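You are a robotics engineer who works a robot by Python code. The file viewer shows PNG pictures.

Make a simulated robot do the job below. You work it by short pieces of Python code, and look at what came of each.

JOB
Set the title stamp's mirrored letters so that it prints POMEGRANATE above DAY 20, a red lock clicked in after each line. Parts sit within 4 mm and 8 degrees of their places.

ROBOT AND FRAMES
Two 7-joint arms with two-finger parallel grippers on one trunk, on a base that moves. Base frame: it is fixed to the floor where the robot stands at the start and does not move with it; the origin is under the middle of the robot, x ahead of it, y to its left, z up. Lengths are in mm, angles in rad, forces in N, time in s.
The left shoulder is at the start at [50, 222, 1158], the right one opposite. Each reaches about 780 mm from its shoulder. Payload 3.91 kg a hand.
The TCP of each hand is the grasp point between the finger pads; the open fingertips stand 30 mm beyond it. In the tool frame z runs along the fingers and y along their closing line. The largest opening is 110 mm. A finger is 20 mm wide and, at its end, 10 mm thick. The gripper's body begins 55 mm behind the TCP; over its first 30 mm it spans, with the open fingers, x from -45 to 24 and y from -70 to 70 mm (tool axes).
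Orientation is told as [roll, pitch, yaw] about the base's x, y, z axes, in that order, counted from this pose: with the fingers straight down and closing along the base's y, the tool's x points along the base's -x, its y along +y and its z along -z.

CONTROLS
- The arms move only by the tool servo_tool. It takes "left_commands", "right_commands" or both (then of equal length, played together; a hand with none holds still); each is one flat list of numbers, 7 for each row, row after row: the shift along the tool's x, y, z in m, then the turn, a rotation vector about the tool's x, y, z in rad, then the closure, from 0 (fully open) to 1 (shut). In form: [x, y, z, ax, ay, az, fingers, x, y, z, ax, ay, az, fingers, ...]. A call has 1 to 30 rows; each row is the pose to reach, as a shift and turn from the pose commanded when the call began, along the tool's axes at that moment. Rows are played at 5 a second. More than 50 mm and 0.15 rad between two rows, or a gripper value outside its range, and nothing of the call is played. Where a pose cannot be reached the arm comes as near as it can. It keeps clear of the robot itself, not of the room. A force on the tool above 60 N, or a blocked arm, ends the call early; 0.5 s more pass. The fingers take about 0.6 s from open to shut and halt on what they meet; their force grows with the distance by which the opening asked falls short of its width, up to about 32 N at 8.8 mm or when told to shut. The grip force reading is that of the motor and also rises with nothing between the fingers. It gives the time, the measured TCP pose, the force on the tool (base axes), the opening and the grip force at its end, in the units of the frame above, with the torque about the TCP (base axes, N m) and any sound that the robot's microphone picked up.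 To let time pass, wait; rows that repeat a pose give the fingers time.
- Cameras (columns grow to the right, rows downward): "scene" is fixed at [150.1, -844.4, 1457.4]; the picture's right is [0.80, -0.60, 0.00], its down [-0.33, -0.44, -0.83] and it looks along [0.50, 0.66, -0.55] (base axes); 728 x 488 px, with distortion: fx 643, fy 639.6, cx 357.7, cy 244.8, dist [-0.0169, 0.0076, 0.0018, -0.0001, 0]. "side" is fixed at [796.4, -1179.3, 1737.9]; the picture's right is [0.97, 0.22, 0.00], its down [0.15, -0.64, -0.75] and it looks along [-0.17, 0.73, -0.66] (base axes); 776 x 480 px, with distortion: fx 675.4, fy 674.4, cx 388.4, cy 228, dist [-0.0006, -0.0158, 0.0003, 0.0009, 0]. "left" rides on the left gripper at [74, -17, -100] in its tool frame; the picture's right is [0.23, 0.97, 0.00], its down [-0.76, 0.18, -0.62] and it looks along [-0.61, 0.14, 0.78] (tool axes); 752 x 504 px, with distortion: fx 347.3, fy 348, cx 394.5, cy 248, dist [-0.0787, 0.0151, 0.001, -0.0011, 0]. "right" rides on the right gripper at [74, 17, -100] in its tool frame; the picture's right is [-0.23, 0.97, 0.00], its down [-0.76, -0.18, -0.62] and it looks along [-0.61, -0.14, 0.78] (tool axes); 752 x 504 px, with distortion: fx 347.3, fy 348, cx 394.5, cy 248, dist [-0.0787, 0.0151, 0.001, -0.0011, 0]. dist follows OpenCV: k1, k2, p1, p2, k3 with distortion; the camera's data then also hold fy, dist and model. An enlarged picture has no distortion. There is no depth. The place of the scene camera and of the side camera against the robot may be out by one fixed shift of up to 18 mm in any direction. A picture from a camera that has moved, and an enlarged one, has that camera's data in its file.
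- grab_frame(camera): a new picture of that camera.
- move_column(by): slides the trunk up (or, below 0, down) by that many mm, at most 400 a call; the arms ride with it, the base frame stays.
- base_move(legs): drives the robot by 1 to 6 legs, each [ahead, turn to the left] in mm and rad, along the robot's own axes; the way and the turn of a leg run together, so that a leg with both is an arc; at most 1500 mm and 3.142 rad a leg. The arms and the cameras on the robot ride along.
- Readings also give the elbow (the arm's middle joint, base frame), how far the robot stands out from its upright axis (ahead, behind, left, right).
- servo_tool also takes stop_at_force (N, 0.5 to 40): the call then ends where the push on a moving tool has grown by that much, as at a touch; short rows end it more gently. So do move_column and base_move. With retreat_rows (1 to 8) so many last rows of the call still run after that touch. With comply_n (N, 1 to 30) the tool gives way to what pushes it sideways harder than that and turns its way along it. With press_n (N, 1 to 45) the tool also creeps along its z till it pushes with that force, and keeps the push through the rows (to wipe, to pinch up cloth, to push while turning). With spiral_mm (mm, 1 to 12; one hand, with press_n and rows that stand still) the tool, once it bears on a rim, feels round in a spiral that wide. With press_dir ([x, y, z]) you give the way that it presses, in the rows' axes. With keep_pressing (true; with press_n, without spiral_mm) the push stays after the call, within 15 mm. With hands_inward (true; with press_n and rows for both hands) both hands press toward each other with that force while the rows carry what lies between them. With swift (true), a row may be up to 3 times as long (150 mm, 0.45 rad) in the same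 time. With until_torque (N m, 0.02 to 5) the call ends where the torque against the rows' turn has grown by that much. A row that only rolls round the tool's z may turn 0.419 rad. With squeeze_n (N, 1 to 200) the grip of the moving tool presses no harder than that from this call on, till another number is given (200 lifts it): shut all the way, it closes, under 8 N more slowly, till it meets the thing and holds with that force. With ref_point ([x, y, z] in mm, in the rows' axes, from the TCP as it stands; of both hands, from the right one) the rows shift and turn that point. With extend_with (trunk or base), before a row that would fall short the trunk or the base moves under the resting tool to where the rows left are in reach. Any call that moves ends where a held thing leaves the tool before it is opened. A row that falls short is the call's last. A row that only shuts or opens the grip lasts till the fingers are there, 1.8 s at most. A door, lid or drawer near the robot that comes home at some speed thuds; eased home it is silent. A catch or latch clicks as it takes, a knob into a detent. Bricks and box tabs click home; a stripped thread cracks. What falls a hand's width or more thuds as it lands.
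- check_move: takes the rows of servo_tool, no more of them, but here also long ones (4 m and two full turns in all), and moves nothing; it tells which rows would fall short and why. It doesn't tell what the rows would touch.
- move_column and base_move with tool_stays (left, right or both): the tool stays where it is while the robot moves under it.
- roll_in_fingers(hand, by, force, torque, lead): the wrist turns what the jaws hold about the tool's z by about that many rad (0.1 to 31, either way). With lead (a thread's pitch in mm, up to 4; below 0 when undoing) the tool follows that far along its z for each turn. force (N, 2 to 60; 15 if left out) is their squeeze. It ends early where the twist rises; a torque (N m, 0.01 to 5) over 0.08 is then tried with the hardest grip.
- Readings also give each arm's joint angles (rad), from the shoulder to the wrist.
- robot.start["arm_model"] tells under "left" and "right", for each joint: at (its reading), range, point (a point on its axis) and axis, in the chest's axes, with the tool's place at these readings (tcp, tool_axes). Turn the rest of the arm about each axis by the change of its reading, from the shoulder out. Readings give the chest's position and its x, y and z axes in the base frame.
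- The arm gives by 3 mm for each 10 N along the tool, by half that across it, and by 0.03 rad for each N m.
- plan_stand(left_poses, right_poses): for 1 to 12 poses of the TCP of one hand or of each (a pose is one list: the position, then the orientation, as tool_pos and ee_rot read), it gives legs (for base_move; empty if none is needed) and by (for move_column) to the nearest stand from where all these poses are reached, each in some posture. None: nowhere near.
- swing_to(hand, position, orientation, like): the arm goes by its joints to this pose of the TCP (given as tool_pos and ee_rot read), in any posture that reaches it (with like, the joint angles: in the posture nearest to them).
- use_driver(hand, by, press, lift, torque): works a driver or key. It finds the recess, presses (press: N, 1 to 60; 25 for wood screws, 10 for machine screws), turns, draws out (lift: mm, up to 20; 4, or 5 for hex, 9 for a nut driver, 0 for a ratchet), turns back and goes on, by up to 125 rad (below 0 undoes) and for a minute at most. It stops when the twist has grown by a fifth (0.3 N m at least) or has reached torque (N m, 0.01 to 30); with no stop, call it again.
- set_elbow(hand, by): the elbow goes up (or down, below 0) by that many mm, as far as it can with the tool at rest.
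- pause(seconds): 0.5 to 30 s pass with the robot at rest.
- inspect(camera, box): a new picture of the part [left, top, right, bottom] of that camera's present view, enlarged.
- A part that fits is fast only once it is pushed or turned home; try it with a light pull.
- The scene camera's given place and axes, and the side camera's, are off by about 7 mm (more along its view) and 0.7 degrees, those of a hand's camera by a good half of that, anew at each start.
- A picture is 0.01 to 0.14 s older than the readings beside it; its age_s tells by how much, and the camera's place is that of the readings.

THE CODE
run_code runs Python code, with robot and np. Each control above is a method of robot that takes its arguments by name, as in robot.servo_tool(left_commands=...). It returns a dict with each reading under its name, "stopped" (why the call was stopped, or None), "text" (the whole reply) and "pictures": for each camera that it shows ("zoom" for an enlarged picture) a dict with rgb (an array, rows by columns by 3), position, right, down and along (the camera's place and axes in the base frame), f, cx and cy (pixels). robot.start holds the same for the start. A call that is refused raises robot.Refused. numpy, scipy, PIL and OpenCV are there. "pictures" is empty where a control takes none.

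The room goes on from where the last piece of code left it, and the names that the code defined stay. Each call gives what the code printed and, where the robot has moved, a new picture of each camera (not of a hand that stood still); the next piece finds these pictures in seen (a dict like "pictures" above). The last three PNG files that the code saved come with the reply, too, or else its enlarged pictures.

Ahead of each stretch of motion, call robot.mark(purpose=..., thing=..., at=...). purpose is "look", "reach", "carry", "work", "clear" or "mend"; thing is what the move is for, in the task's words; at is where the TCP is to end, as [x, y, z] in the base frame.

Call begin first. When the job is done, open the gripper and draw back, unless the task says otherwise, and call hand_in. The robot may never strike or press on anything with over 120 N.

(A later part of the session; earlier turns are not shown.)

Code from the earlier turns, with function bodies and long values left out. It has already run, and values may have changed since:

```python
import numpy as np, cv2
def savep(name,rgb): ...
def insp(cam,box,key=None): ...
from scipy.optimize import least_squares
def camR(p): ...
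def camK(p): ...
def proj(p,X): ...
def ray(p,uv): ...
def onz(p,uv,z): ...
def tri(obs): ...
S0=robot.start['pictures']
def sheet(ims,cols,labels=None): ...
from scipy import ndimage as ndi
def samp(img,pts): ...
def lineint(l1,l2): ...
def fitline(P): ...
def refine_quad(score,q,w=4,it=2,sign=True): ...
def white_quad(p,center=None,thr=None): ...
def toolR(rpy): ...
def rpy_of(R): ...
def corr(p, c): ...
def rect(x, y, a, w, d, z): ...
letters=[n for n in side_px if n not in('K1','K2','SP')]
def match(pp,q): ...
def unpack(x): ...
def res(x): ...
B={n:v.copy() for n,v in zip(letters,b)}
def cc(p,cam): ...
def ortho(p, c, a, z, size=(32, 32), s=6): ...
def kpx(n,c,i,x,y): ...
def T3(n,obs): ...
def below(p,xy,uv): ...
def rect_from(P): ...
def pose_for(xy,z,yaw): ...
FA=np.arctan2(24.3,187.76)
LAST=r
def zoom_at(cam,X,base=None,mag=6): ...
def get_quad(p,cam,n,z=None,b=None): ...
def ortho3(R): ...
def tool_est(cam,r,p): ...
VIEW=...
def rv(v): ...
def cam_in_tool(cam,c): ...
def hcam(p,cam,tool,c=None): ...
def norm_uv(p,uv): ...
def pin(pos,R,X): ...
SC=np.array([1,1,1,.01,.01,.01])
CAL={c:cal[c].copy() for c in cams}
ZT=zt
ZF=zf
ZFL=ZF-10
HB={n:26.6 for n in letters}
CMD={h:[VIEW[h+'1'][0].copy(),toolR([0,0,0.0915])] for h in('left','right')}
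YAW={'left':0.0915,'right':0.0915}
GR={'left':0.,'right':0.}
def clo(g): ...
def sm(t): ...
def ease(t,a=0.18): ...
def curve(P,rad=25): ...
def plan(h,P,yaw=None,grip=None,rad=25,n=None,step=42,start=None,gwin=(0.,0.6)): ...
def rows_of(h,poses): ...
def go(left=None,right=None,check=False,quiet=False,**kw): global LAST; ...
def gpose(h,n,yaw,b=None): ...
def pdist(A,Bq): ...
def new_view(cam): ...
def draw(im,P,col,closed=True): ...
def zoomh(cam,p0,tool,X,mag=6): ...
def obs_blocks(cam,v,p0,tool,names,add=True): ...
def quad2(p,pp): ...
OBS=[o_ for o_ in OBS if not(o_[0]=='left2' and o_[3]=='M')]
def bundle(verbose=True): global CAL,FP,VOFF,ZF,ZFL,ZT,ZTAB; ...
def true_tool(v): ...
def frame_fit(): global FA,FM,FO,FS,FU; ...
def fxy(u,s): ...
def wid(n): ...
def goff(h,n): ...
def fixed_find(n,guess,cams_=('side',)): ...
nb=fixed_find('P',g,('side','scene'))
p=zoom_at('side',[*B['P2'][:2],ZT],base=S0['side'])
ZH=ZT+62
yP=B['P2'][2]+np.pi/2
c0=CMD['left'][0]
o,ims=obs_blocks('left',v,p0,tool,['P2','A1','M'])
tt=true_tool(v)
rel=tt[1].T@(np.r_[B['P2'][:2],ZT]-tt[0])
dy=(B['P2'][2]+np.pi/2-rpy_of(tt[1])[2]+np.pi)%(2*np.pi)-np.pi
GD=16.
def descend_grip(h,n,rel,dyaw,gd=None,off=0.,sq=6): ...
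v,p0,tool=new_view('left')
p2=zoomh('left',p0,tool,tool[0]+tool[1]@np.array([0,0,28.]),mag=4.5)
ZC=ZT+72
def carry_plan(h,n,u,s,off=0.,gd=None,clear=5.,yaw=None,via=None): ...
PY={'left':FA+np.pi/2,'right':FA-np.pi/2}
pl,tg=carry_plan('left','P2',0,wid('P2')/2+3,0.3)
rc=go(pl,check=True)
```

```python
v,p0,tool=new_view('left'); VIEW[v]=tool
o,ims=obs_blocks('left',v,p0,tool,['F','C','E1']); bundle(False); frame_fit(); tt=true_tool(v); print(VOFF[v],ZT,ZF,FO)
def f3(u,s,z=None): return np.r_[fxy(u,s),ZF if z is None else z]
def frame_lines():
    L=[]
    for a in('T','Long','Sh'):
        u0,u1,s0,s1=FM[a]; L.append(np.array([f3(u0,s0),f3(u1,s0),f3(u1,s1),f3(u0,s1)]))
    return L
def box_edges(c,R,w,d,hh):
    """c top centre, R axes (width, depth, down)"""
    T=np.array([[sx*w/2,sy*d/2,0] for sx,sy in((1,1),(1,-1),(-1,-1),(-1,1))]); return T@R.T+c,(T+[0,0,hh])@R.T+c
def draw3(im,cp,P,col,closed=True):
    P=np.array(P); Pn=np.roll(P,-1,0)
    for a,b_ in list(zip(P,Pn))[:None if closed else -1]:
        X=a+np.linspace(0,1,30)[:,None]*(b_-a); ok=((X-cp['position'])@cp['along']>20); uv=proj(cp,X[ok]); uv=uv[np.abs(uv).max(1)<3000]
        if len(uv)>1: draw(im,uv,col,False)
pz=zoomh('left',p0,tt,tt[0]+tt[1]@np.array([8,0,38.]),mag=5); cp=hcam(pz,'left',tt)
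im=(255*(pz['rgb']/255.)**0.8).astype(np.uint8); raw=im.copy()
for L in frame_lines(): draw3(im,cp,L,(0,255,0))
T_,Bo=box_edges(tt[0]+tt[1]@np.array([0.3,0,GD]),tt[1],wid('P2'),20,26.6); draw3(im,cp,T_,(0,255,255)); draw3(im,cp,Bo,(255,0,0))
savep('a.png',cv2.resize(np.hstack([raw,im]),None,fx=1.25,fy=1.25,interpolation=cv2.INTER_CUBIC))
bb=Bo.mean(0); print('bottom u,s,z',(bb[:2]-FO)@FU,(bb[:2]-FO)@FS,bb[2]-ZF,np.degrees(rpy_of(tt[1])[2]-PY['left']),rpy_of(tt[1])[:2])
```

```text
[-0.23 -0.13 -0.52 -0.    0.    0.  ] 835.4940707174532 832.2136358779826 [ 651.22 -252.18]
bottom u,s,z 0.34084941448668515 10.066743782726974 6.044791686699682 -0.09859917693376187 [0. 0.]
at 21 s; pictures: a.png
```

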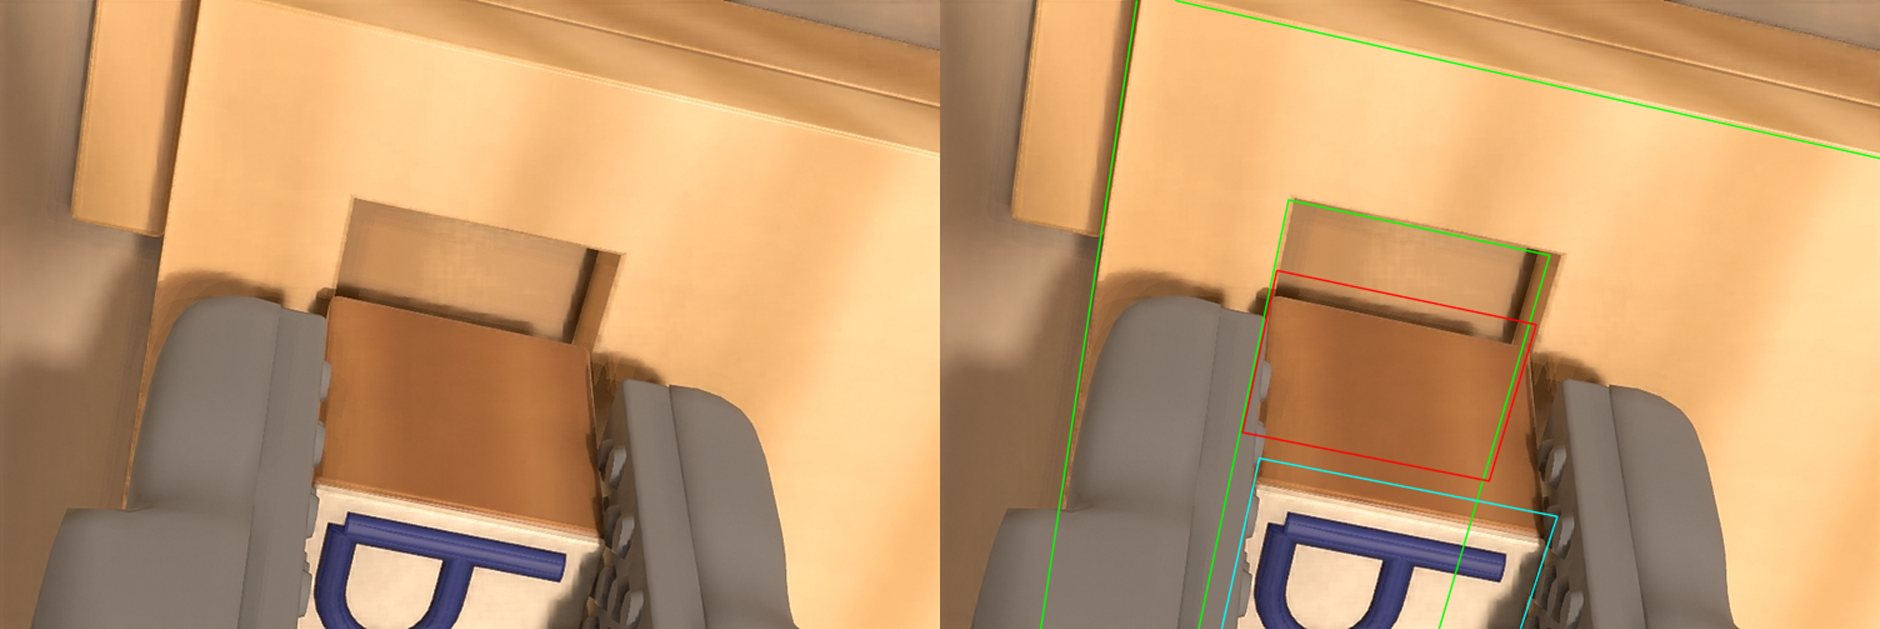

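```python
PLACED=[]   # (name,u,s) of parts standing in the slots
def seg_frame(fm):
    out={}
    for a in('T','Long','Sh'):
        u0,u1,s0,s1=fm[a]
        out[(a,0)]=((u0,s0),(u0,s1)); out[(a,1)]=((u1,s0),(u1,s1)); out[(a,2)]=((u0,s0),(u1,s0)); out[(a,3)]=((u0,s1),(u1,s1))
    return out
def hull_mask(m,cp,P):
    uv=proj(cp,P); cv2.fillConvexPoly(m,cv2.convexHull(np.clip(uv,-20000,20000).astype(np.int32)),1)
def tbox(tl,x,y,z): return np.array([[a,b_,c] for a in x for b_ in y for c in z],float)@tl[1].T+tl[0]
def finger_mask(cp,tl,gap,g=1.0):
    m=np.zeros(cp['rgb'].shape[:2],np.uint8)
    for s in(-1,1):
        hull_mask(m,cp,tbox(tl,(-10-g,10.5+g),(s*(gap/2-g),s*(gap/2+11+g)),(5,30+g)))
        hull_mask(m,cp,tbox(tl,(-12-g,13+g),(s*(gap/2-g),s*(gap/2+15+g)),(-45,10+g)))
    hull_mask(m,cp,tbox(tl,(-45,26),(-72,72),(-60,-38)))
    return m
def occl(cp,tl,gap,held=None):
    m=finger_mask(cp,tl,gap)
    if held is not None:
        n,off,gd=held; hull_mask(m,cp,tbox(tl,(off-wid(n)/2-2,off+wid(n)/2+2),(-11,11),(gd-2,gd+HB[n]+1)))
    for n,u,s in PLACED:
        hull_mask(m,cp,np.array([f3(u+a*10.9,s+b_*(wid(n)/2+1.5),z) for a in(-1,1) for b_ in(-1,1) for z in(ZF,ZFL+HB[n]+1.5)]))
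    return m
def edge_pts(cp,A,Bp,m,wmm=1.3,step=1.5,trim=1.5,minc=1.2,pol=0):
    L=np.linalg.norm(Bp-A); ts=np.arange(trim,L-trim+1e-6,step)/L
    if len(ts)==0: return np.zeros((0,2)),ts
    X=A+ts[:,None]*(Bp-A); dep=(X-cp['position'])@cp['along']; uv=proj(cp,X); d=proj(cp,X+(Bp-A)/L*.1)-uv; d/=np.linalg.norm(d,axis=1,keepdims=True); nn=np.c_[d[:,1],-d[:,0]]
    H,W=m.shape; img=cp['rgb'].astype(np.float32); out=[];to=[]
    for i in range(len(ts)):
        if dep[i]<30: continue
        w=max(3,wmm*cp['f']/dep[i]); u=uv[i]
        if not(w+3<u[0]<W-w-3 and w+3<u[1]<H-w-3) or m[int(u[1]),int(u[0])]: continue
        ss=np.arange(-w,w+.01,.5); P=u+ss[:,None,None]*nn[i]+np.arange(-3,3.1,1.)[None,:,None]*d[i]
        V=samp(img,P).mean(1); G=ndi.gaussian_filter1d(V,2.2,axis=0,order=1,mode='nearest')*2
        g=np.linalg.norm(G,axis=1) if pol==0 else pol*G.sum(1)/1.7
        j=g.argmax()
        if g[j]<minc or j<1 or j>len(ss)-2: continue
        dj=0.5*(g[j-1]-g[j+1])/(g[j-1]-2*g[j]+g[j+1]-1e-9); q=u+(ss[j]+.5*dj)*nn[i]
        if m[int(q[1]),int(q[0])]: continue
        out.append(q); to.append(ts[i])
    return np.array(out).reshape(-1,2),np.array(to)
def line_res(pos,R,A,Bp,nq):
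    n=np.cross(R@(A-pos),R@(Bp-pos)); n/=np.hypot(n[0],n[1]); return nq@n[:2]+n[2]
FV=[]  # close views of the frame
def frame_obs(cam,pics,tl,gap,held,wmm=1.3):
    E={}
    for pz in pics:
        cp=hcam(pz,cam,tl); m=occl(cp,tl,gap,held)
        for k,(a,b_) in seg_frame(FM).items():
            q,_=edge_pts(cp,f3(*a),f3(*b_),m,wmm)
            if len(q)>=3: E.setdefault(k,[]).append(norm_uv(pz,q))
    return {k:np.vstack(e) for k,e in E.items()}
FM0={k:v_.copy() for k,v_ in FM.items()}
def frame_solve(views,dims=False):
    global FM
    keys=('T','Long','Sh')
    def fn(x):
        fm={a:FM0[a]+x[4*i:4*i+4] for i,a in enumerate(keys)} if dims else FM
        r=[x[:12]/0.4]; sg=seg_frame(fm)
        if dims: r.append([(fm['Long'][0]+fm['Long'][1])/0.01,fm['Long'][2]/0.01,((fm['Long'][1]-fm['Long'][0])-(fm['Sh'][1]-fm['Sh'][0]))/0.05])
        for i,(cam,tl,E) in enumerate(views):
            o=x[12+6*i:18+6*i]*SC; t=tl[0]+o[:3]; R=rv(o[3:])@tl[1]; ct,cR=cam_in_tool(cam,CAL[cam]); pos=t+R@ct; Rc=cR@R.T
            r.append(x[12+6*i:18+6*i]/[.8,.8,.6,.15,.15,.25])
            for k,nq in E.items():
                e=line_res(pos,Rc,f3(*sg[k][0]),f3(*sg[k][1]),nq)*1700/1.0
                r.append(np.sign(e)*np.sqrt(np.log1p(e*e/2)*2)*min(1,np.sqrt(8/len(e))))
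        return np.concatenate(r)
    s=least_squares(fn,np.zeros(12+6*len(views)),max_nfev=40); x=s.x
    if dims: FM={a:FM0[a]+x[4*i:4*i+4] for i,a in enumerate(keys)}
    o=x[-6:]*SC; cam,tl,E=views[-1]
    return (tl[0]+o[:3],rv(o[3:])@tl[1]),o
def held_fit(cam,pz,tl,n,off,gd,gap):
    """pose of the held part in the tool frame from its near bottom edge and its top's two edges"""
    cp=hcam(pz,cam,tl); m=finger_mask(cp,tl,gap,0.3); w=wid(n); hh=HB[n]; ct,cR=cam_in_tool(cam,CAL[cam])
    def segs(x):
        R=rv(np.array([0,x[2],x[3]])); c=np.array([x[0],0,x[1]])
        S={'bot':(w/2-FOOT.get(n,0),hh),'far':(-w/2+(.15 if n in letters else 0),0),'near':(w/2-(.15 if n in letters else 0),0)}
        if n in FOOT: S['bot']=(w/2,hh-4.5)
        return {k:(c+R@[a,-8,z],c+R@[a,8,z]) for k,(a,z) in S.items()}
    return segs,cp,m
FOOT={}
pics=[zoomh('left',p0,tt,X,mag=4) for X in(f3(5,0),f3(-45,0),f3(0,70))]
E=frame_obs('left',pics,tt,19.7,('P2',-1.5,GD),1.6); print({k:len(e) for k,e in E.items()})
FV.append(('left',tool,E)); t2,o=frame_solve(FV,True); print(o[:3],o[3:]*1000,FM)
def show_frame(cam,pics,tl,E,gap,held):
    ims=[]
    for pz in pics:
        cp=hcam(pz,cam,tl); im=pz['rgb'].copy(); m=occl(cp,tl,gap,held); im[m>0]=(im[m>0]*0.75).astype(np.uint8)
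        for L in frame_lines(): draw3(im,cp,L,(0,255,0))
        for k,nq in E.items():
            for q in nq*pz['f']+[pz['cx'],pz['cy']]:
                if abs(q).max()<2000: cv2.circle(im,tuple(np.round(q*16).astype(int)),24,(255,0,0),-1,cv2.LINE_AA,4)
        ims.append(im[:500,:750])
    return ims
savep('a.png',sheet(show_frame('left',pics,t2,E,19.7,('P2',-1.5,GD)),2))
# held block, by hand-picked corners in this and the earlier picture
ct,cR=cam_in_tool('left',CAL['left'])
def held_pts(pz,cam,obs,n,x0):
    ct,cR=cam_in_tool(cam,CAL[cam])
    def fn(x):
        R=rv(np.array([x[3],x[4],x[5]])); r=[]
        for X,uv in obs: r+=list((pin(ct,cR,(x[:3]+R@np.array(X))[None])-norm_uv(pz,np.array(uv,float)))[0]*pz['f'])
        return np.r_[r,x[3]/.01,x[4]/.02,x[5]/.02]
    s=least_squares(fn,np.r_[x0,0,0,0]); return s.x[:3],np.degrees(s.x[3:]),s.fun.round(1)
w=wid('P2')/2
print(held_pts(pz,'left',[((w,-10,26.6),(332/1.25,296/1.25)),((w,10,26.6),(589/1.25,346/1.25)),((w-.15,-9.85,0),(317/1.25,486/1.25)),((w-.15,9.85,0),(600/1.25,541/1.25))],'P2',[0,0,16]))
print(held_pts(p2,'left',[((w,-10,26.6),(293,121)),((w,10,26.6),(481,156)),((w-.15,-9.85,0),(282,261)),((w-.15,9.85,0),(490,301)),((-w+.15,9.85,0),(454,411))],'P2',[0,0,16]))
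```

```text
{('T', 1): 19, ('T', 2): 84, ('Long', 0): 12, ('Long', 1): 3, ('Long', 2): 19, ('T', 0): 30}
[ 0.32  0.28 -0.48] [0.33 0.19 1.68] {'T': array([-66.35,  24.08, -13.2 , 202.57]), 'Long': array([-10.49,  10.49,   0.  , 189.09]), 'Sh': array([-52.65, -31.68,  43.3 , 146.03])}
(array([-3.24,  0.28, 18.51]), array([-0.22,  0.52, -0.43]), array([ 1.3, -0.5, -1.4,  0.5, -1. ,  0.4,  1.1, -0.4, -0.4,  0.5, -0.4]))
(array([-2.86,  0.25, 17.35]), array([-0.05,  1.01, -0.76]), array([ 1.7, -0.8, -1.8,  0.2,  0. ,  0.5, -0.1, -1.6,  0.2,  1.8, -0.1,  0.9, -0.7]))
at 21 s; pictures: a.png
```

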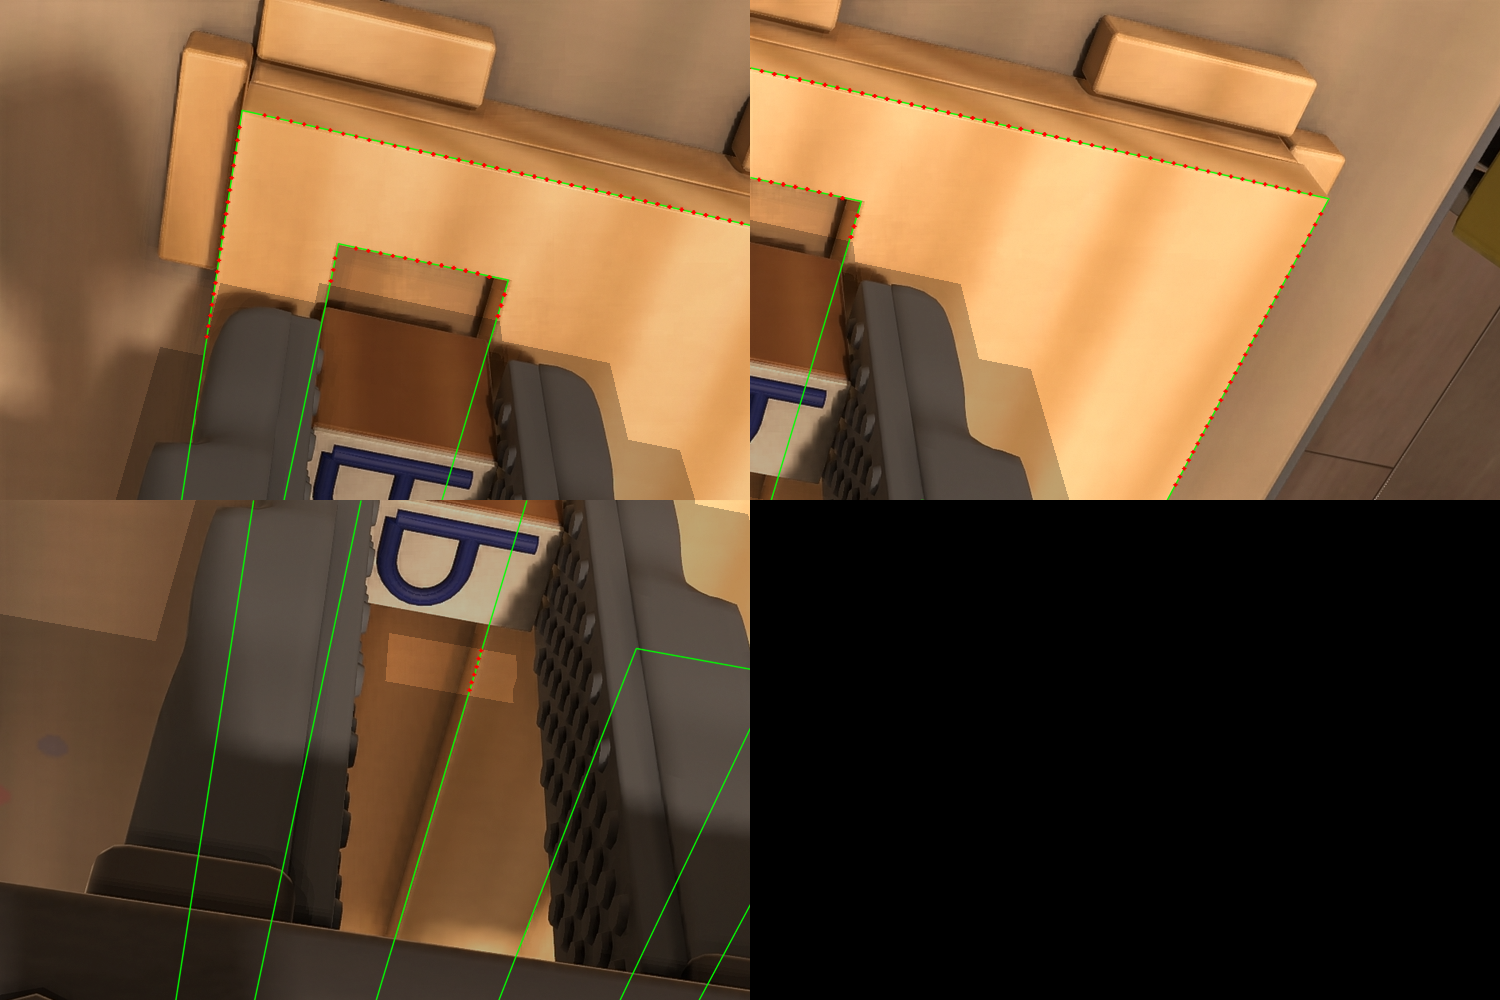

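```python
cp2=cc(p2,'left'); Rg=toolR([0,0,B['P2'][2]+np.pi/2])[:2,:2]
Pq=onz(cp2,[(282,261),(490,301),(454,411)],ZT)[:,:2]; M_=rect(*B['P2'],ZT)[:,:2]
for q in Pq: print('P',Rg.T@(q-M_[np.linalg.norm(M_-q,axis=1).argmin()]))
q=onz(cp2,[(698,162)],ZT)[0,:2]; M_=rect(*B['A1'],ZT)[:,:2]; print('A1',Rg.T@(q-M_[np.linalg.norm(M_-q,axis=1).argmin()]))
hb=held_pts(pz,'left',[((w,-10,26.6),(332/1.25,296/1.25)),((w,10,26.6),(589/1.25,346/1.25)),((w-.15,-9.85,0),(317/1.25,486/1.25)),((w-.15,9.85,0),(600/1.25,541/1.25))],'P2',[0,0,16])
for c in(np.array([-2.1,0.0,16+26.6]),hb[0]+[0,0,26.6]):
    bb=t2[0]+t2[1]@c; print('bottom u,s,z',(bb[:2]-FO)@FU,(bb[:2]-FO)@FS,bb[2]-ZF)
print(np.degrees(rpy_of(t2[1])-[0,0,PY['left']]))
```

```text
P [-0.41 -0.39]
P [-0.41 -0.63]
P [ 0.38 -0.64]
A1 [0.25 0.81]
bottom u,s,z 0.952167505115988 12.847123654238995 6.082451712227339
bottom u,s,z 0.6709807306720386 13.986677906971497 3.5768063528835228
[-0.01  0.02 -0.01]
at 21 s; pictures: none, as the robot has not moved
```

```python
def d3(du,ds,dz): return np.r_[du*FU+ds*FS,dz]
def steps(h,L,dyaw=0.,g=None): return [(CMD[h][0]+d3(*l),YAW[h]+dyaw,GR[h] if g is None else g) for l in L]
du=-0.75; z0=6.1
pl=steps('left',[(du,-1.5,-z0+3),(du,-3,-z0+1.2),(du,-3,-z0-0.2),(du,-3,-z0-1.6),(du,-3,-z0-4),(du,-3,-z0-7),(du,-3.5,-z0-9.0)])
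r=go(pl,stop_at_force=4)
def look_frame(cam,held,gap=None,wmm=1.3,dims=False,spots=None,mag=4):
    v,p0,tool=new_view(cam); gap=LAST[cam+'_finger_gap'] if gap is None else gap
    c=tool[0][:2]-FO; u,s=c@FU,c@FS; sg=-1 if (tool[1][:2,0]@FS)<0 else 1
    other=-42 if u>-20 else 0
    spots=spots or [f3(u+3,s+sg*12),f3(other,s+sg*12),f3(u,s-sg*60)]
    pics=[zoomh(cam,p0,tool,X,mag=mag) for X in spots]
    E=frame_obs(cam,pics,tool,gap,held,wmm+.5); t2,o=frame_solve([(cam,tool,E)])
    E=frame_obs(cam,pics,t2,gap,held,0.7)
    if dims: FV.append((cam,tool,E)); t2,o=frame_solve(FV,True)
    else: t2,o=frame_solve([(cam,tool,E)])
    return p0,tool,t2,o,pics,E
p0,tool,t2,o,pics,E=look_frame('left',('P2',-2,GD))
bb=t2[0]+t2[1]@[-2.1,0.2,42.3]; print(o[:3],o[3:]*1000,'bottom u,s,z',(bb[:2]-FO)@FU,(bb[:2]-FO)@FS,bb[2]-ZF)
savep('a.png',sheet([pics[0]['rgb'][:500,:750]]+show_frame('left',pics,t2,E,19.7,('P2',-2,GD)),2))
```

```text
left t 22.7 pos [649.5, -245.6, 866.1] off [-0.1 -0.1  1.5] rp [-0.004, 0.001] dyaw 0.000 F [-0.1, 0.8, 0.1] gap 19.7 6.8
STOP None ["left joints allow a turn about the tool's z of: [2.967, -2.967]"]
[ 0.37  0.76 -0.68] [ 0.48 -0.59  2.11] bottom u,s,z -0.671332972599995 9.74114349701186 -8.72526290287874
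at 23 s; pictures: scene, left, side, a.png
```

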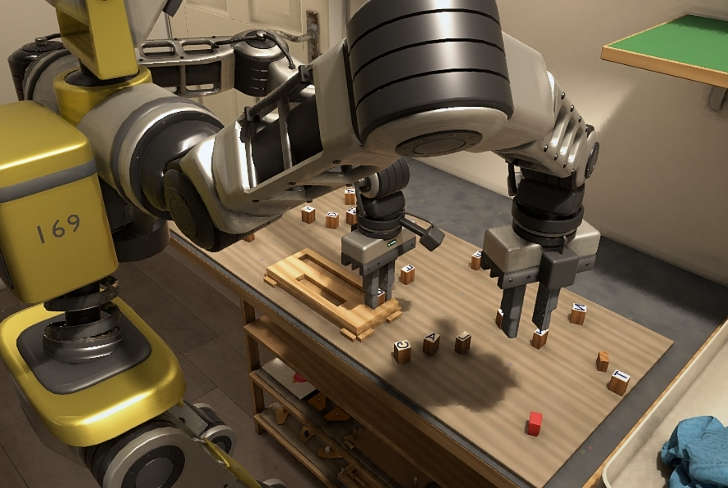

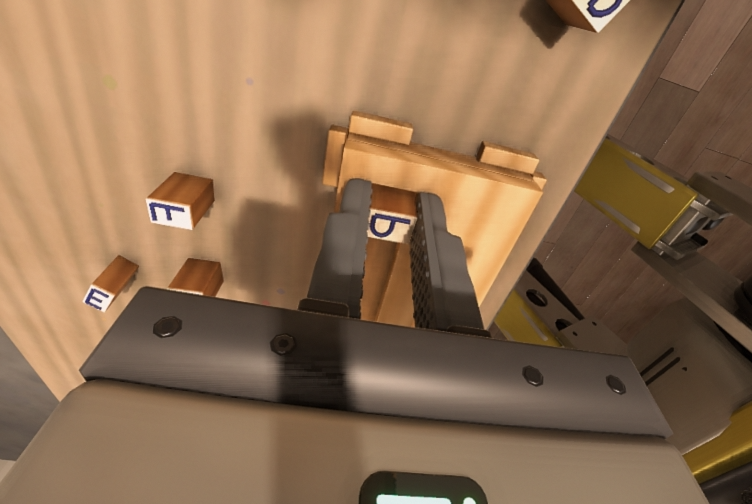

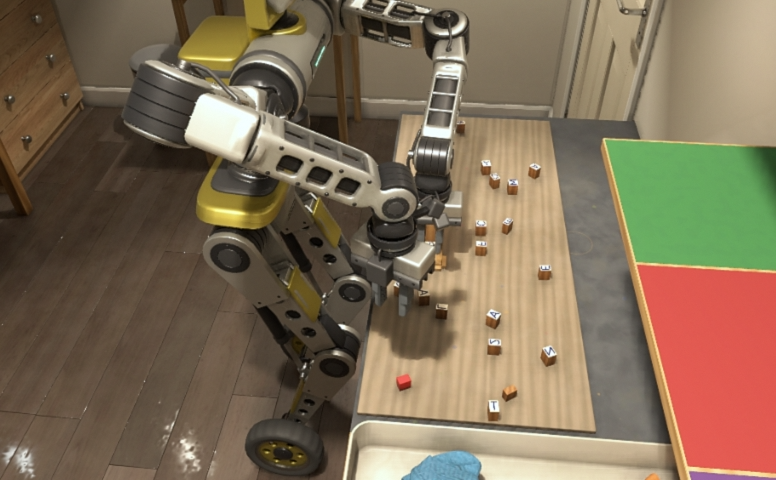

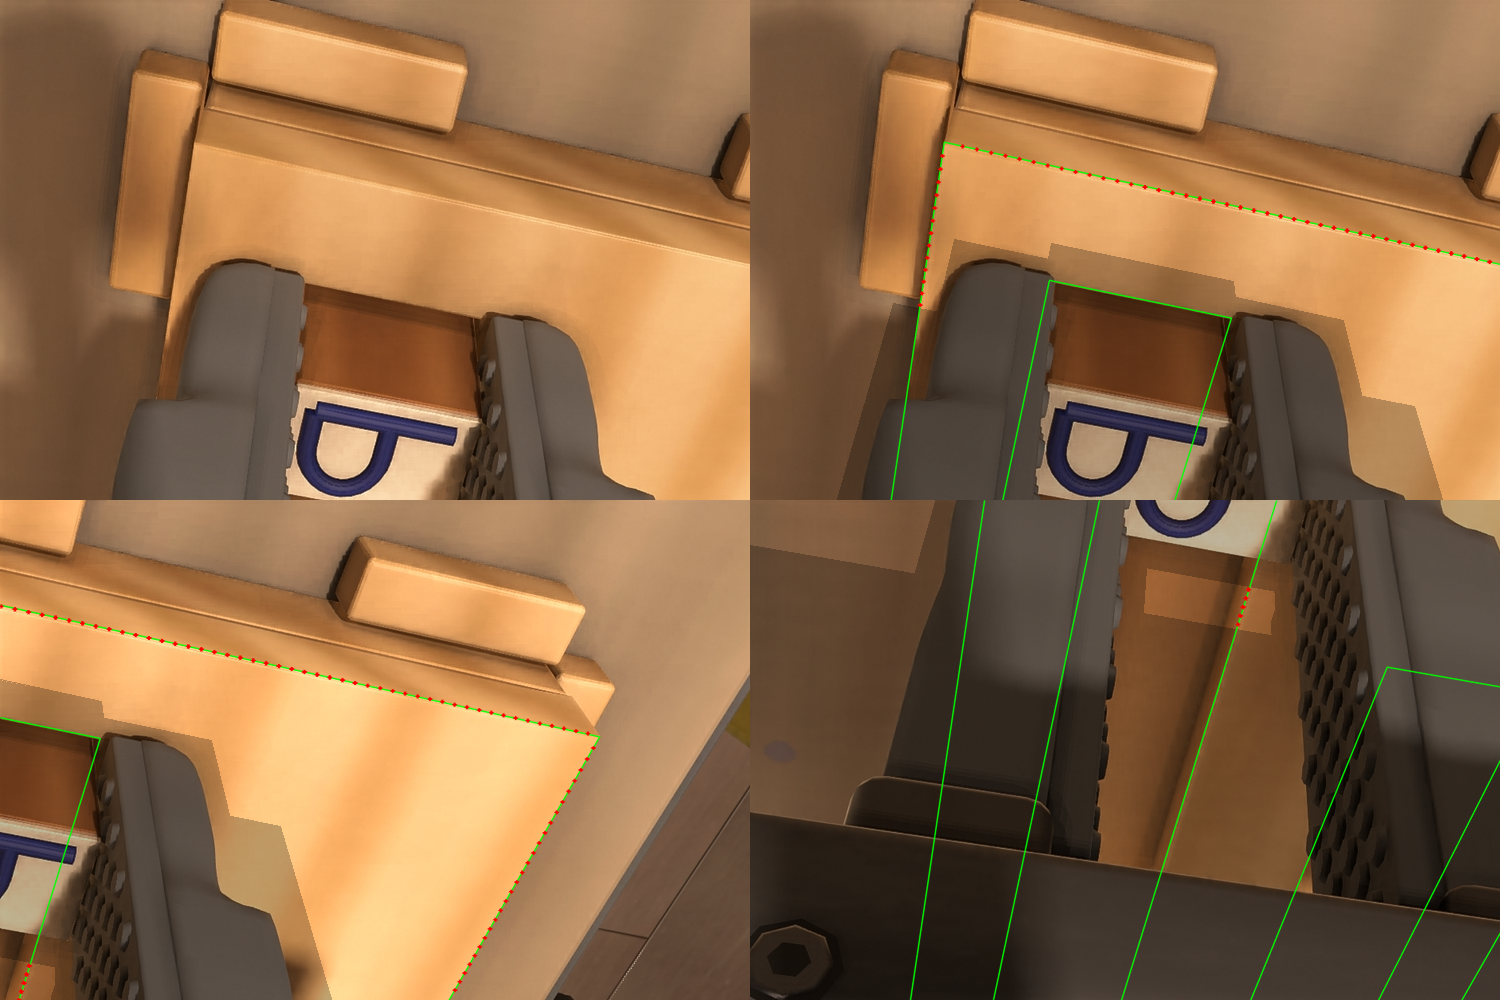

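```python
pl=steps('left',[(0.3,-1.2,-0.4),(0.3,-2.3,-0.7),(0.3,-3.2,-0.8),(0.3,-3.2,-0.8),(0.3,-3.2,-0.8)])
r=go(pl,stop_at_force=3.5); print(r.get('left_mean force'))
p0,tool,t2,o,pics,E=look_frame('left',('P2',-2,GD))
bb=t2[0]+t2[1]@[-2.1,0.2,42.3]; print(o[:3],o[3:]*1000,'bottom u,s,z',(bb[:2]-FO)@FU,(bb[:2]-FO)@FS,bb[2]-ZF)
savep('a.png',pics[0]['rgb'])
```

```text
left t 23.9 pos [650.2, -247.7, 864.6] off [-0.1  0.9  0.8] rp [-0.002, -0.001] dyaw 0.000 F [0.5, 1.0, 2.4] gap 19.7 7.2
STOP None ['left_mean force: [0.47, 1.0, 2.72]', 'right_mean force: [-0.53, 0.1, -0.15]', "left joints allow a turn about the tool's z of: [2.967, -2.967]"]
[0.47, 1.0, 2.72]
[-0.49  0.49  0.41] [0.32 0.01 1.58] bottom u,s,z -0.4684699441350388 7.849458304085236 -9.432148190848238
at 24 s; pictures: scene, side, a.png
```

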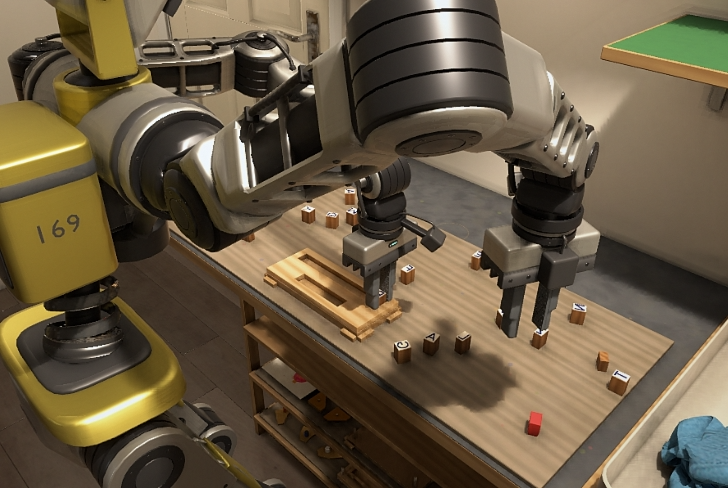

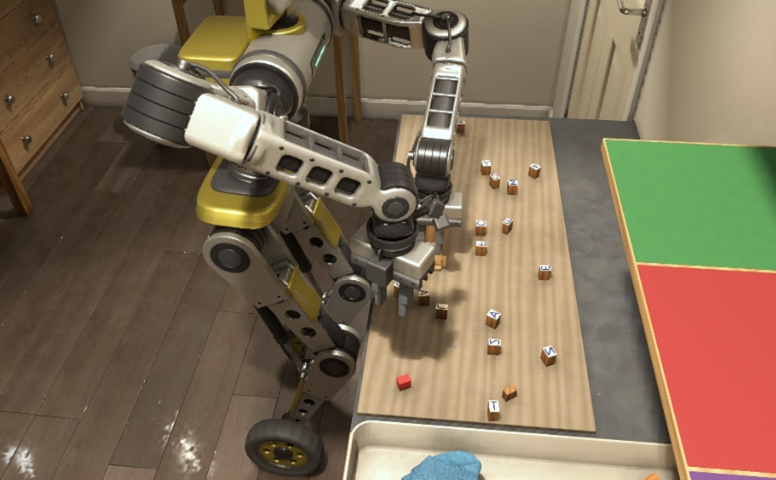

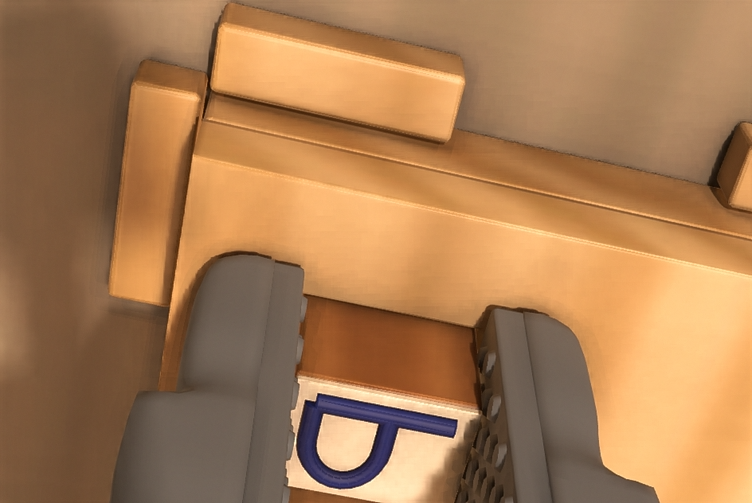

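```python
ZFL=ZF-9.3; DEP=9.3
OPEN=clo(30)
def goff(h,n): return max(0.,10.7-wid(n)/2)*(1 if h=='left' else -1)
def gxy(h,n,y,off=None): return B[n][:2]-toolR([0,0,y])[:2,0]*(goff(h,n) if off is None else off)
def near_yaw(n,deg):
    y=np.radians(deg); a=B[n][2]+np.pi/2; return a+np.pi*np.round((y-a)/np.pi)
def leave_plan(h,tgt,y,via=None,release=True,g=None,zc=None):
    """open (if holding), rise clear of the type, then travel; the turn starts once clear"""
    c0=CMD[h][0]; pre=[(c0.copy(),YAW[h],OPEN)] if release else []; zc=ZC if zc is None else zc
    g=OPEN if g is None else g
    P=[[c0[0],c0[1],max(zc,c0[2]+1)]]+(via or [])+[tgt]; rad=[18]+[60]*len(via or [])
    out,sl=curve([c0]+P,rad); nn=int(max(4,np.ceil(sl[-1]/43/0.82)))
    while True:
        pl=plan(h,P,y,g,rad=rad,n=nn,start=(c0,YAW[h],OPEN))
        k0=next(i for i,p in enumerate(pl) if p[0][2]>c0[2]+24); m=nn-k0
        if abs(y-YAW[h])/(m*0.88)<0.148 or nn>=29: break
        nn+=1
    return pre+[(p,YAW[h]+(y-YAW[h])*float(ease((i-k0+1)/m,0.12)),gg) for i,(p,_,gg) in enumerate(pl)]
def hover_of(h,n,deg,off=None):
    y=near_yaw(n,deg); return np.r_[gxy(h,n,y,off),ZT-26.6+HB[n]+60],y
def look_block(h,n,others=()):
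    v,p0,tool=new_view(h); VIEW[v]=tool
    o,ims=obs_blocks(h,v,p0,tool,[n]+list(others)); bundle(False); frame_fit()
    tt=true_tool(v); rel=tt[1].T@(np.r_[B[n][:2],ZT]-tt[0])
    print(n,'in tool',rel,'actual-cmd',tt[0]-CMD[h][0],'voff',VOFF[v][:3],'ZT',round(ZT,2))
    savep('a.png',sheet(ims,len(ims))); return tt
PLACED.append(('P2',0,wid('P2')/2+.3))
tg,y=hover_of('left','O',63.2)
robot.mark(purpose='clear',thing='letter P',at=[float(CMD['left'][0][0]),float(CMD['left'][0][1]),float(ZC)])
pl=leave_plan('left',tg,y)
rc=go(pl,check=True)
```

```text
17 rows: every row is in reach
at 24 s; pictures: scene, side
```

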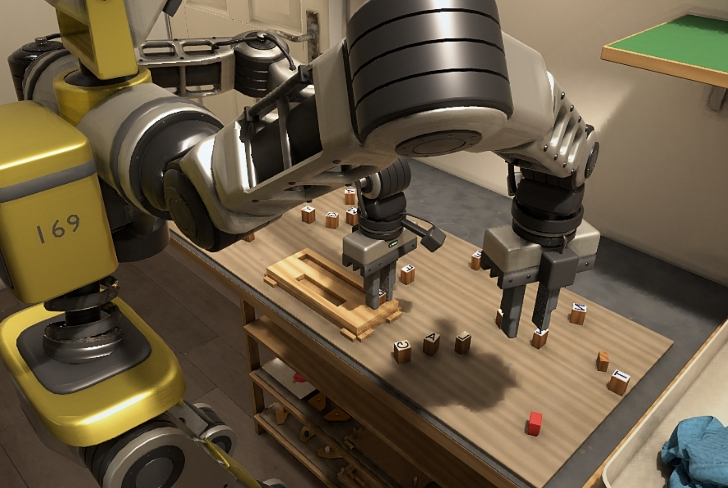

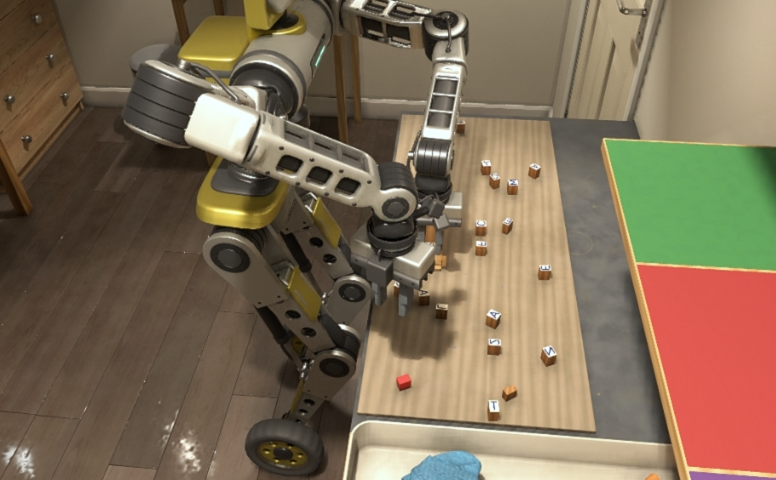

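```python
NAME=dict(P2='letter P',O='letter O',M='letter M',E1='letter E',E2='letter E',G='letter G',R='letter R',A1='letter A',A2='letter A',A3='letter A',N='letter N',T='letter T',D='letter D',Y='letter Y',SP='blank spacer',N2='digit 2',Z0='digit 0',K1='red lock',K2='red lock')
def fl(x): return [round(float(a),1) for a in x]
def release(h,n):
    robot.mark(purpose='clear',thing=NAME[n],at=fl(CMD[h][0]))
    return go(**{h:[(CMD[h][0].copy(),YAW[h],OPEN)]},quiet=True)
def mark_reach(h,n,tg): robot.mark(purpose='reach',thing=NAME[n],at=fl([tg[0],tg[1],ZT-26.6+HB[n]+GD]))
r=release('left','P2'); print(r['left_finger_gap'])
mark_reach('left','O',tg)
r=go(leave_plan('left',tg,y,release=False))
tt=look_block('left','O',['Z0'])
p=zoom_at('side',f3(0,10,ZF+10),base=S0['side']); savep('s.png',p['rgb'])
p=zoom_at('scene',f3(0,10,ZF+10),base=S0['scene']); savep('s2.png',p['rgb'])
```

```text
STOP None ['left_mean force: [0.25, 0.54, 0.74]', 'right_mean force: [0.05, 0.11, 0.1]', "left joints allow a turn about the tool's z of: [2.967, -2.967]"]
30.4
left t 28.3 pos [598.8, 249.4, 897.1] off [0.5 0.4 1.6] rp [-0.001, 0.003] dyaw -0.000 F [1.1, -0.5, 0.1] gap 30.4 0.0
STOP None ["left joints allow a turn about the tool's z of: [1.571, -4.363]"]
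O in tool [ 3.32 -0.92 61.76] actual-cmd [-0.11  1.44  1.84] voff [-0.33  0.76  0.22] ZT 835.59
at 28 s; pictures: scene, left, side, a.png, s.png, s2.png
```

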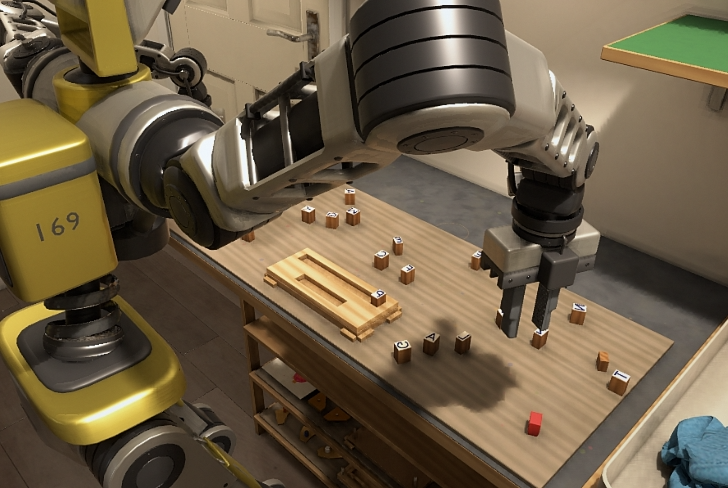

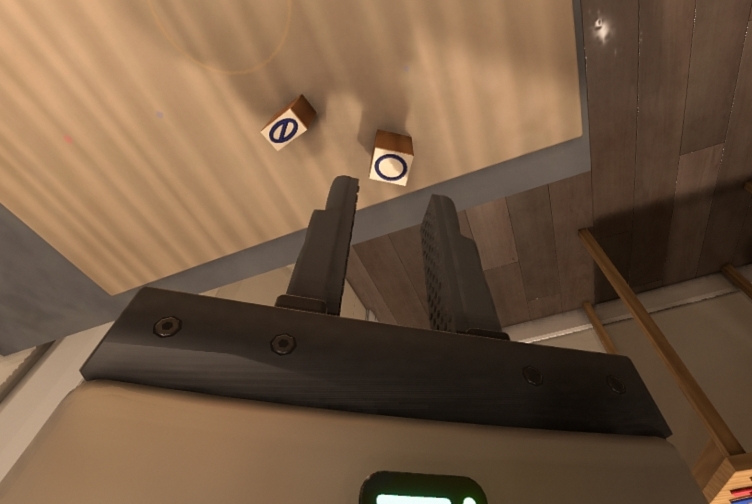

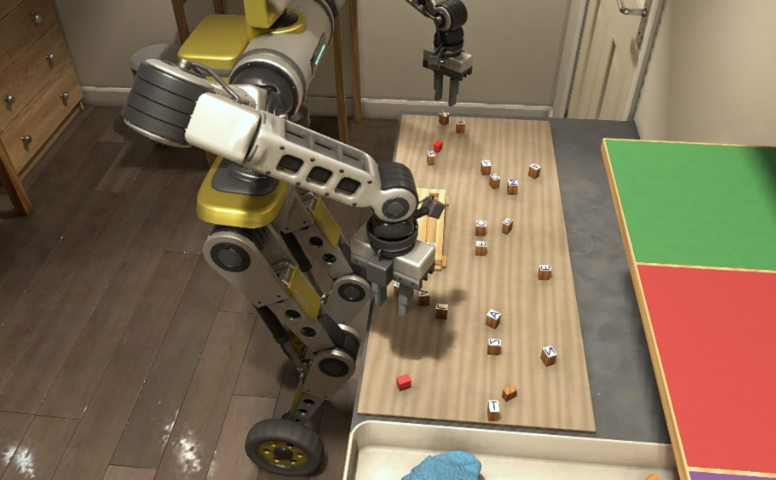

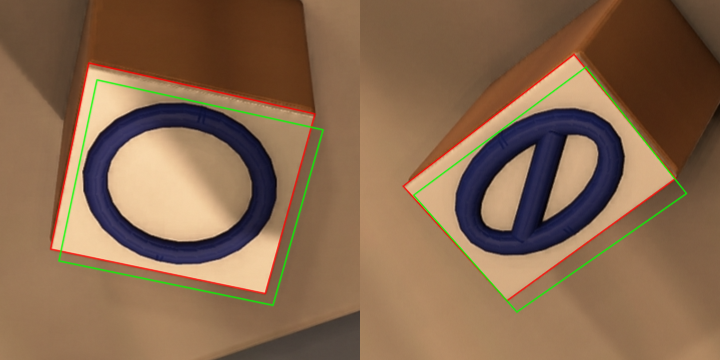

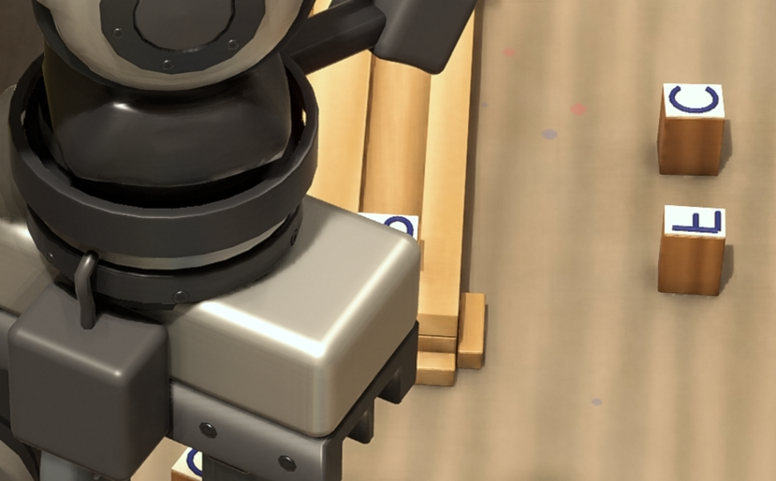

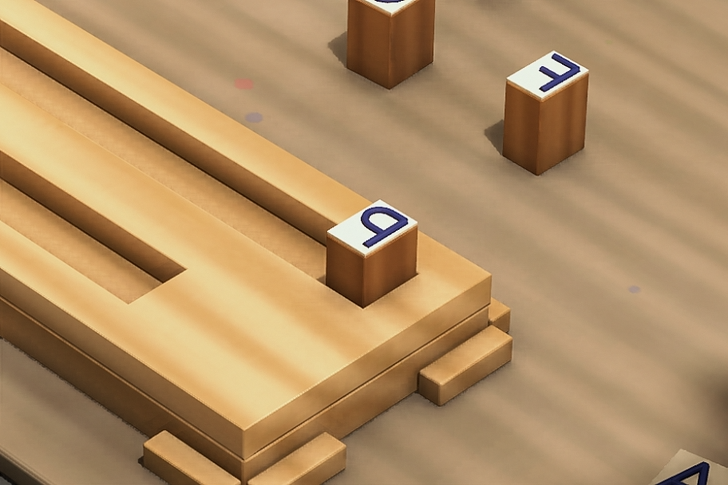

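```python
HELD={}
def grip(h,n,tt,off=None,gd=None,sq=6,k=0.7):
    off=goff(h,n) if off is None else off; gd=GD if gd is None else gd
    y=near_yaw(n,np.degrees(YAW[h])); top=ZT-26.6+HB[n]
    tgt=np.r_[gxy(h,n,y,off),top+gd]-(tt[0]-CMD[h][0])*[k,k,1]
    pl=plan(h,[tgt+[0,0,24],tgt],y,None,rad=10,n=4)
    pl=[(p,y,g) for p,yy,g in pl]+[(tgt,y,GR[h]),(tgt,y,1.0)]
    r=go(**{h:pl},squeeze_n=sq)
    v,p0,tool=new_view(h)
    HELD[h]=dict(n=n,off=off,gd=(tool[0][2]+tgt[2]+(tt[0]-CMD0[h])[2])/2-top if False else tool[0][2]-top)
    return r,p0,tool
def held_fit(cam,p0,tl,n,off,gd,gap,sgd=0.5):
    """x, z and pitch of the held part in the tool frame, from its foot edge and the two edges of its top"""
    pz=zoomh(cam,p0,tl,tl[0]+tl[1]@np.array([off,0,gd+9.]),mag=6)
    cp=hcam(pz,cam,tl); m=finger_mask(cp,tl,gap,0.0); w=wid(n); hh=HB[n]; ct,cR=cam_in_tool(cam,CAL[cam]); ins=.15 if n in letters else 0
    def segs(x):
        R=rv(np.array([0,x[2],x[3]])); c=np.array([x[0],0,x[1]])
        S={'near':(w/2-ins,0),'far':(-w/2+ins,0),'bot':(w/2,hh) if n not in FOOT else (w/2,hh-FOOT[n])}
        return {k:(c+R@[a,-7,z],c+R@[a,7,z]) for k,(a,z) in S.items()}
    W=lambda X:tl[0]+tl[1]@X
    img=pz['rgb'].astype(np.float32); x=np.array([off,gd,0,0.]); best=[]
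    def strength(x,k):
        a,b_=segs(x)[k]; X=a+np.linspace(0,1,25)[:,None]*(b_-a); uv=proj(cp,X@tl[1].T+tl[0]); d=uv[-1]-uv[0]; d/=np.linalg.norm(d); nn=np.array([d[1],-d[0]]); nn*=np.sign(nn[1])
        D=(samp(img,uv+2.5*nn)-samp(img,uv-2.5*nn)).mean(0)
        if n in letters and k=='near': return max(0,D[2])
        if n in letters and k=='far': return max(0,-D[2])
        return np.linalg.norm(D)/1.7
    xs=off+np.arange(-4,4.01,.1)
    sc_=[sum(np.sqrt(max(strength(np.array([a+e,gd,0,0]),k) for e in(-.25,0,.25))) for k in('near','far','bot')) for a in xs]
    x[0]=xs[int(np.argmax(ndi.gaussian_filter1d(sc_,1.5)))]
    E={}
    for k,(a,b_) in segs(x).items():
        q,_=edge_pts(cp,W(a),W(b_),m,wmm=0.75 if k=='bot' else 0.55,step=0.7,trim=0,minc=0.6)
        if len(q)>4: E[k]=q
    def fn(x):
        sg=segs(x); r=[[(x[1]-gd)/sgd,x[2]/.02,x[3]/.02]]
        for k,q in E.items():
            e=line_res(ct,cR,*sg[k],norm_uv(pz,q))*pz['f']/1.5; r.append(np.sign(e)*np.sqrt(np.log1p(e*e/2)*2)*np.sqrt(3/len(e)))
        return np.concatenate(r)
    x=least_squares(fn,x,x_scale=[1,1,.02,.02]).x
    im=(255*(pz['rgb']/255.)**0.75).astype(np.uint8); R=rv(np.array([0,x[2],x[3]]))
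    T_,Bo=box_edges(W(np.array([x[0],0.2*(1 if cam=='left' else 0),x[1]])),tl[1]@R,w,20,hh); draw3(im,cp,T_,(0,255,255)); draw3(im,cp,Bo[:2],(0,255,255),False)
    for q in E.values():
        for a in q: cv2.circle(im,tuple(np.round(a*16).astype(int)),20,(255,0,0),-1,cv2.LINE_AA,4)
    return x,im,pz
r,p0,tool=grip('left','O',tt)
x,im,pz=held_fit('left',p0,tool,'O',HELD['left']['off'],HELD['left']['gd'],r['left_finger_gap']); print(HELD,x[:2],np.degrees(x[2:])); savep('a.png',im)
```

```text
left t 31.1 pos [597.9, 248.8, 851.3] off [-0.6  1.3  1.6] rp [-0.001, 0.005] dyaw 0.003 F [-0.7, 0.3, 0.8] gap 19.6 6.3
STOP None ['left_mean force: [0.25, -0.31, -0.08]', 'right_mean force: [0.02, -0.06, 0.01]', "left joints allow a turn about the tool's z of: [1.571, -4.363]"]
{'left': {'n': 'O', 'off': np.float64(1.8842846246071527), 'gd': np.float64(15.708623269334225)}} [ 1.75 15.27] [-0.56 -0.21]
at 31 s; pictures: scene, left, side, a.png
```

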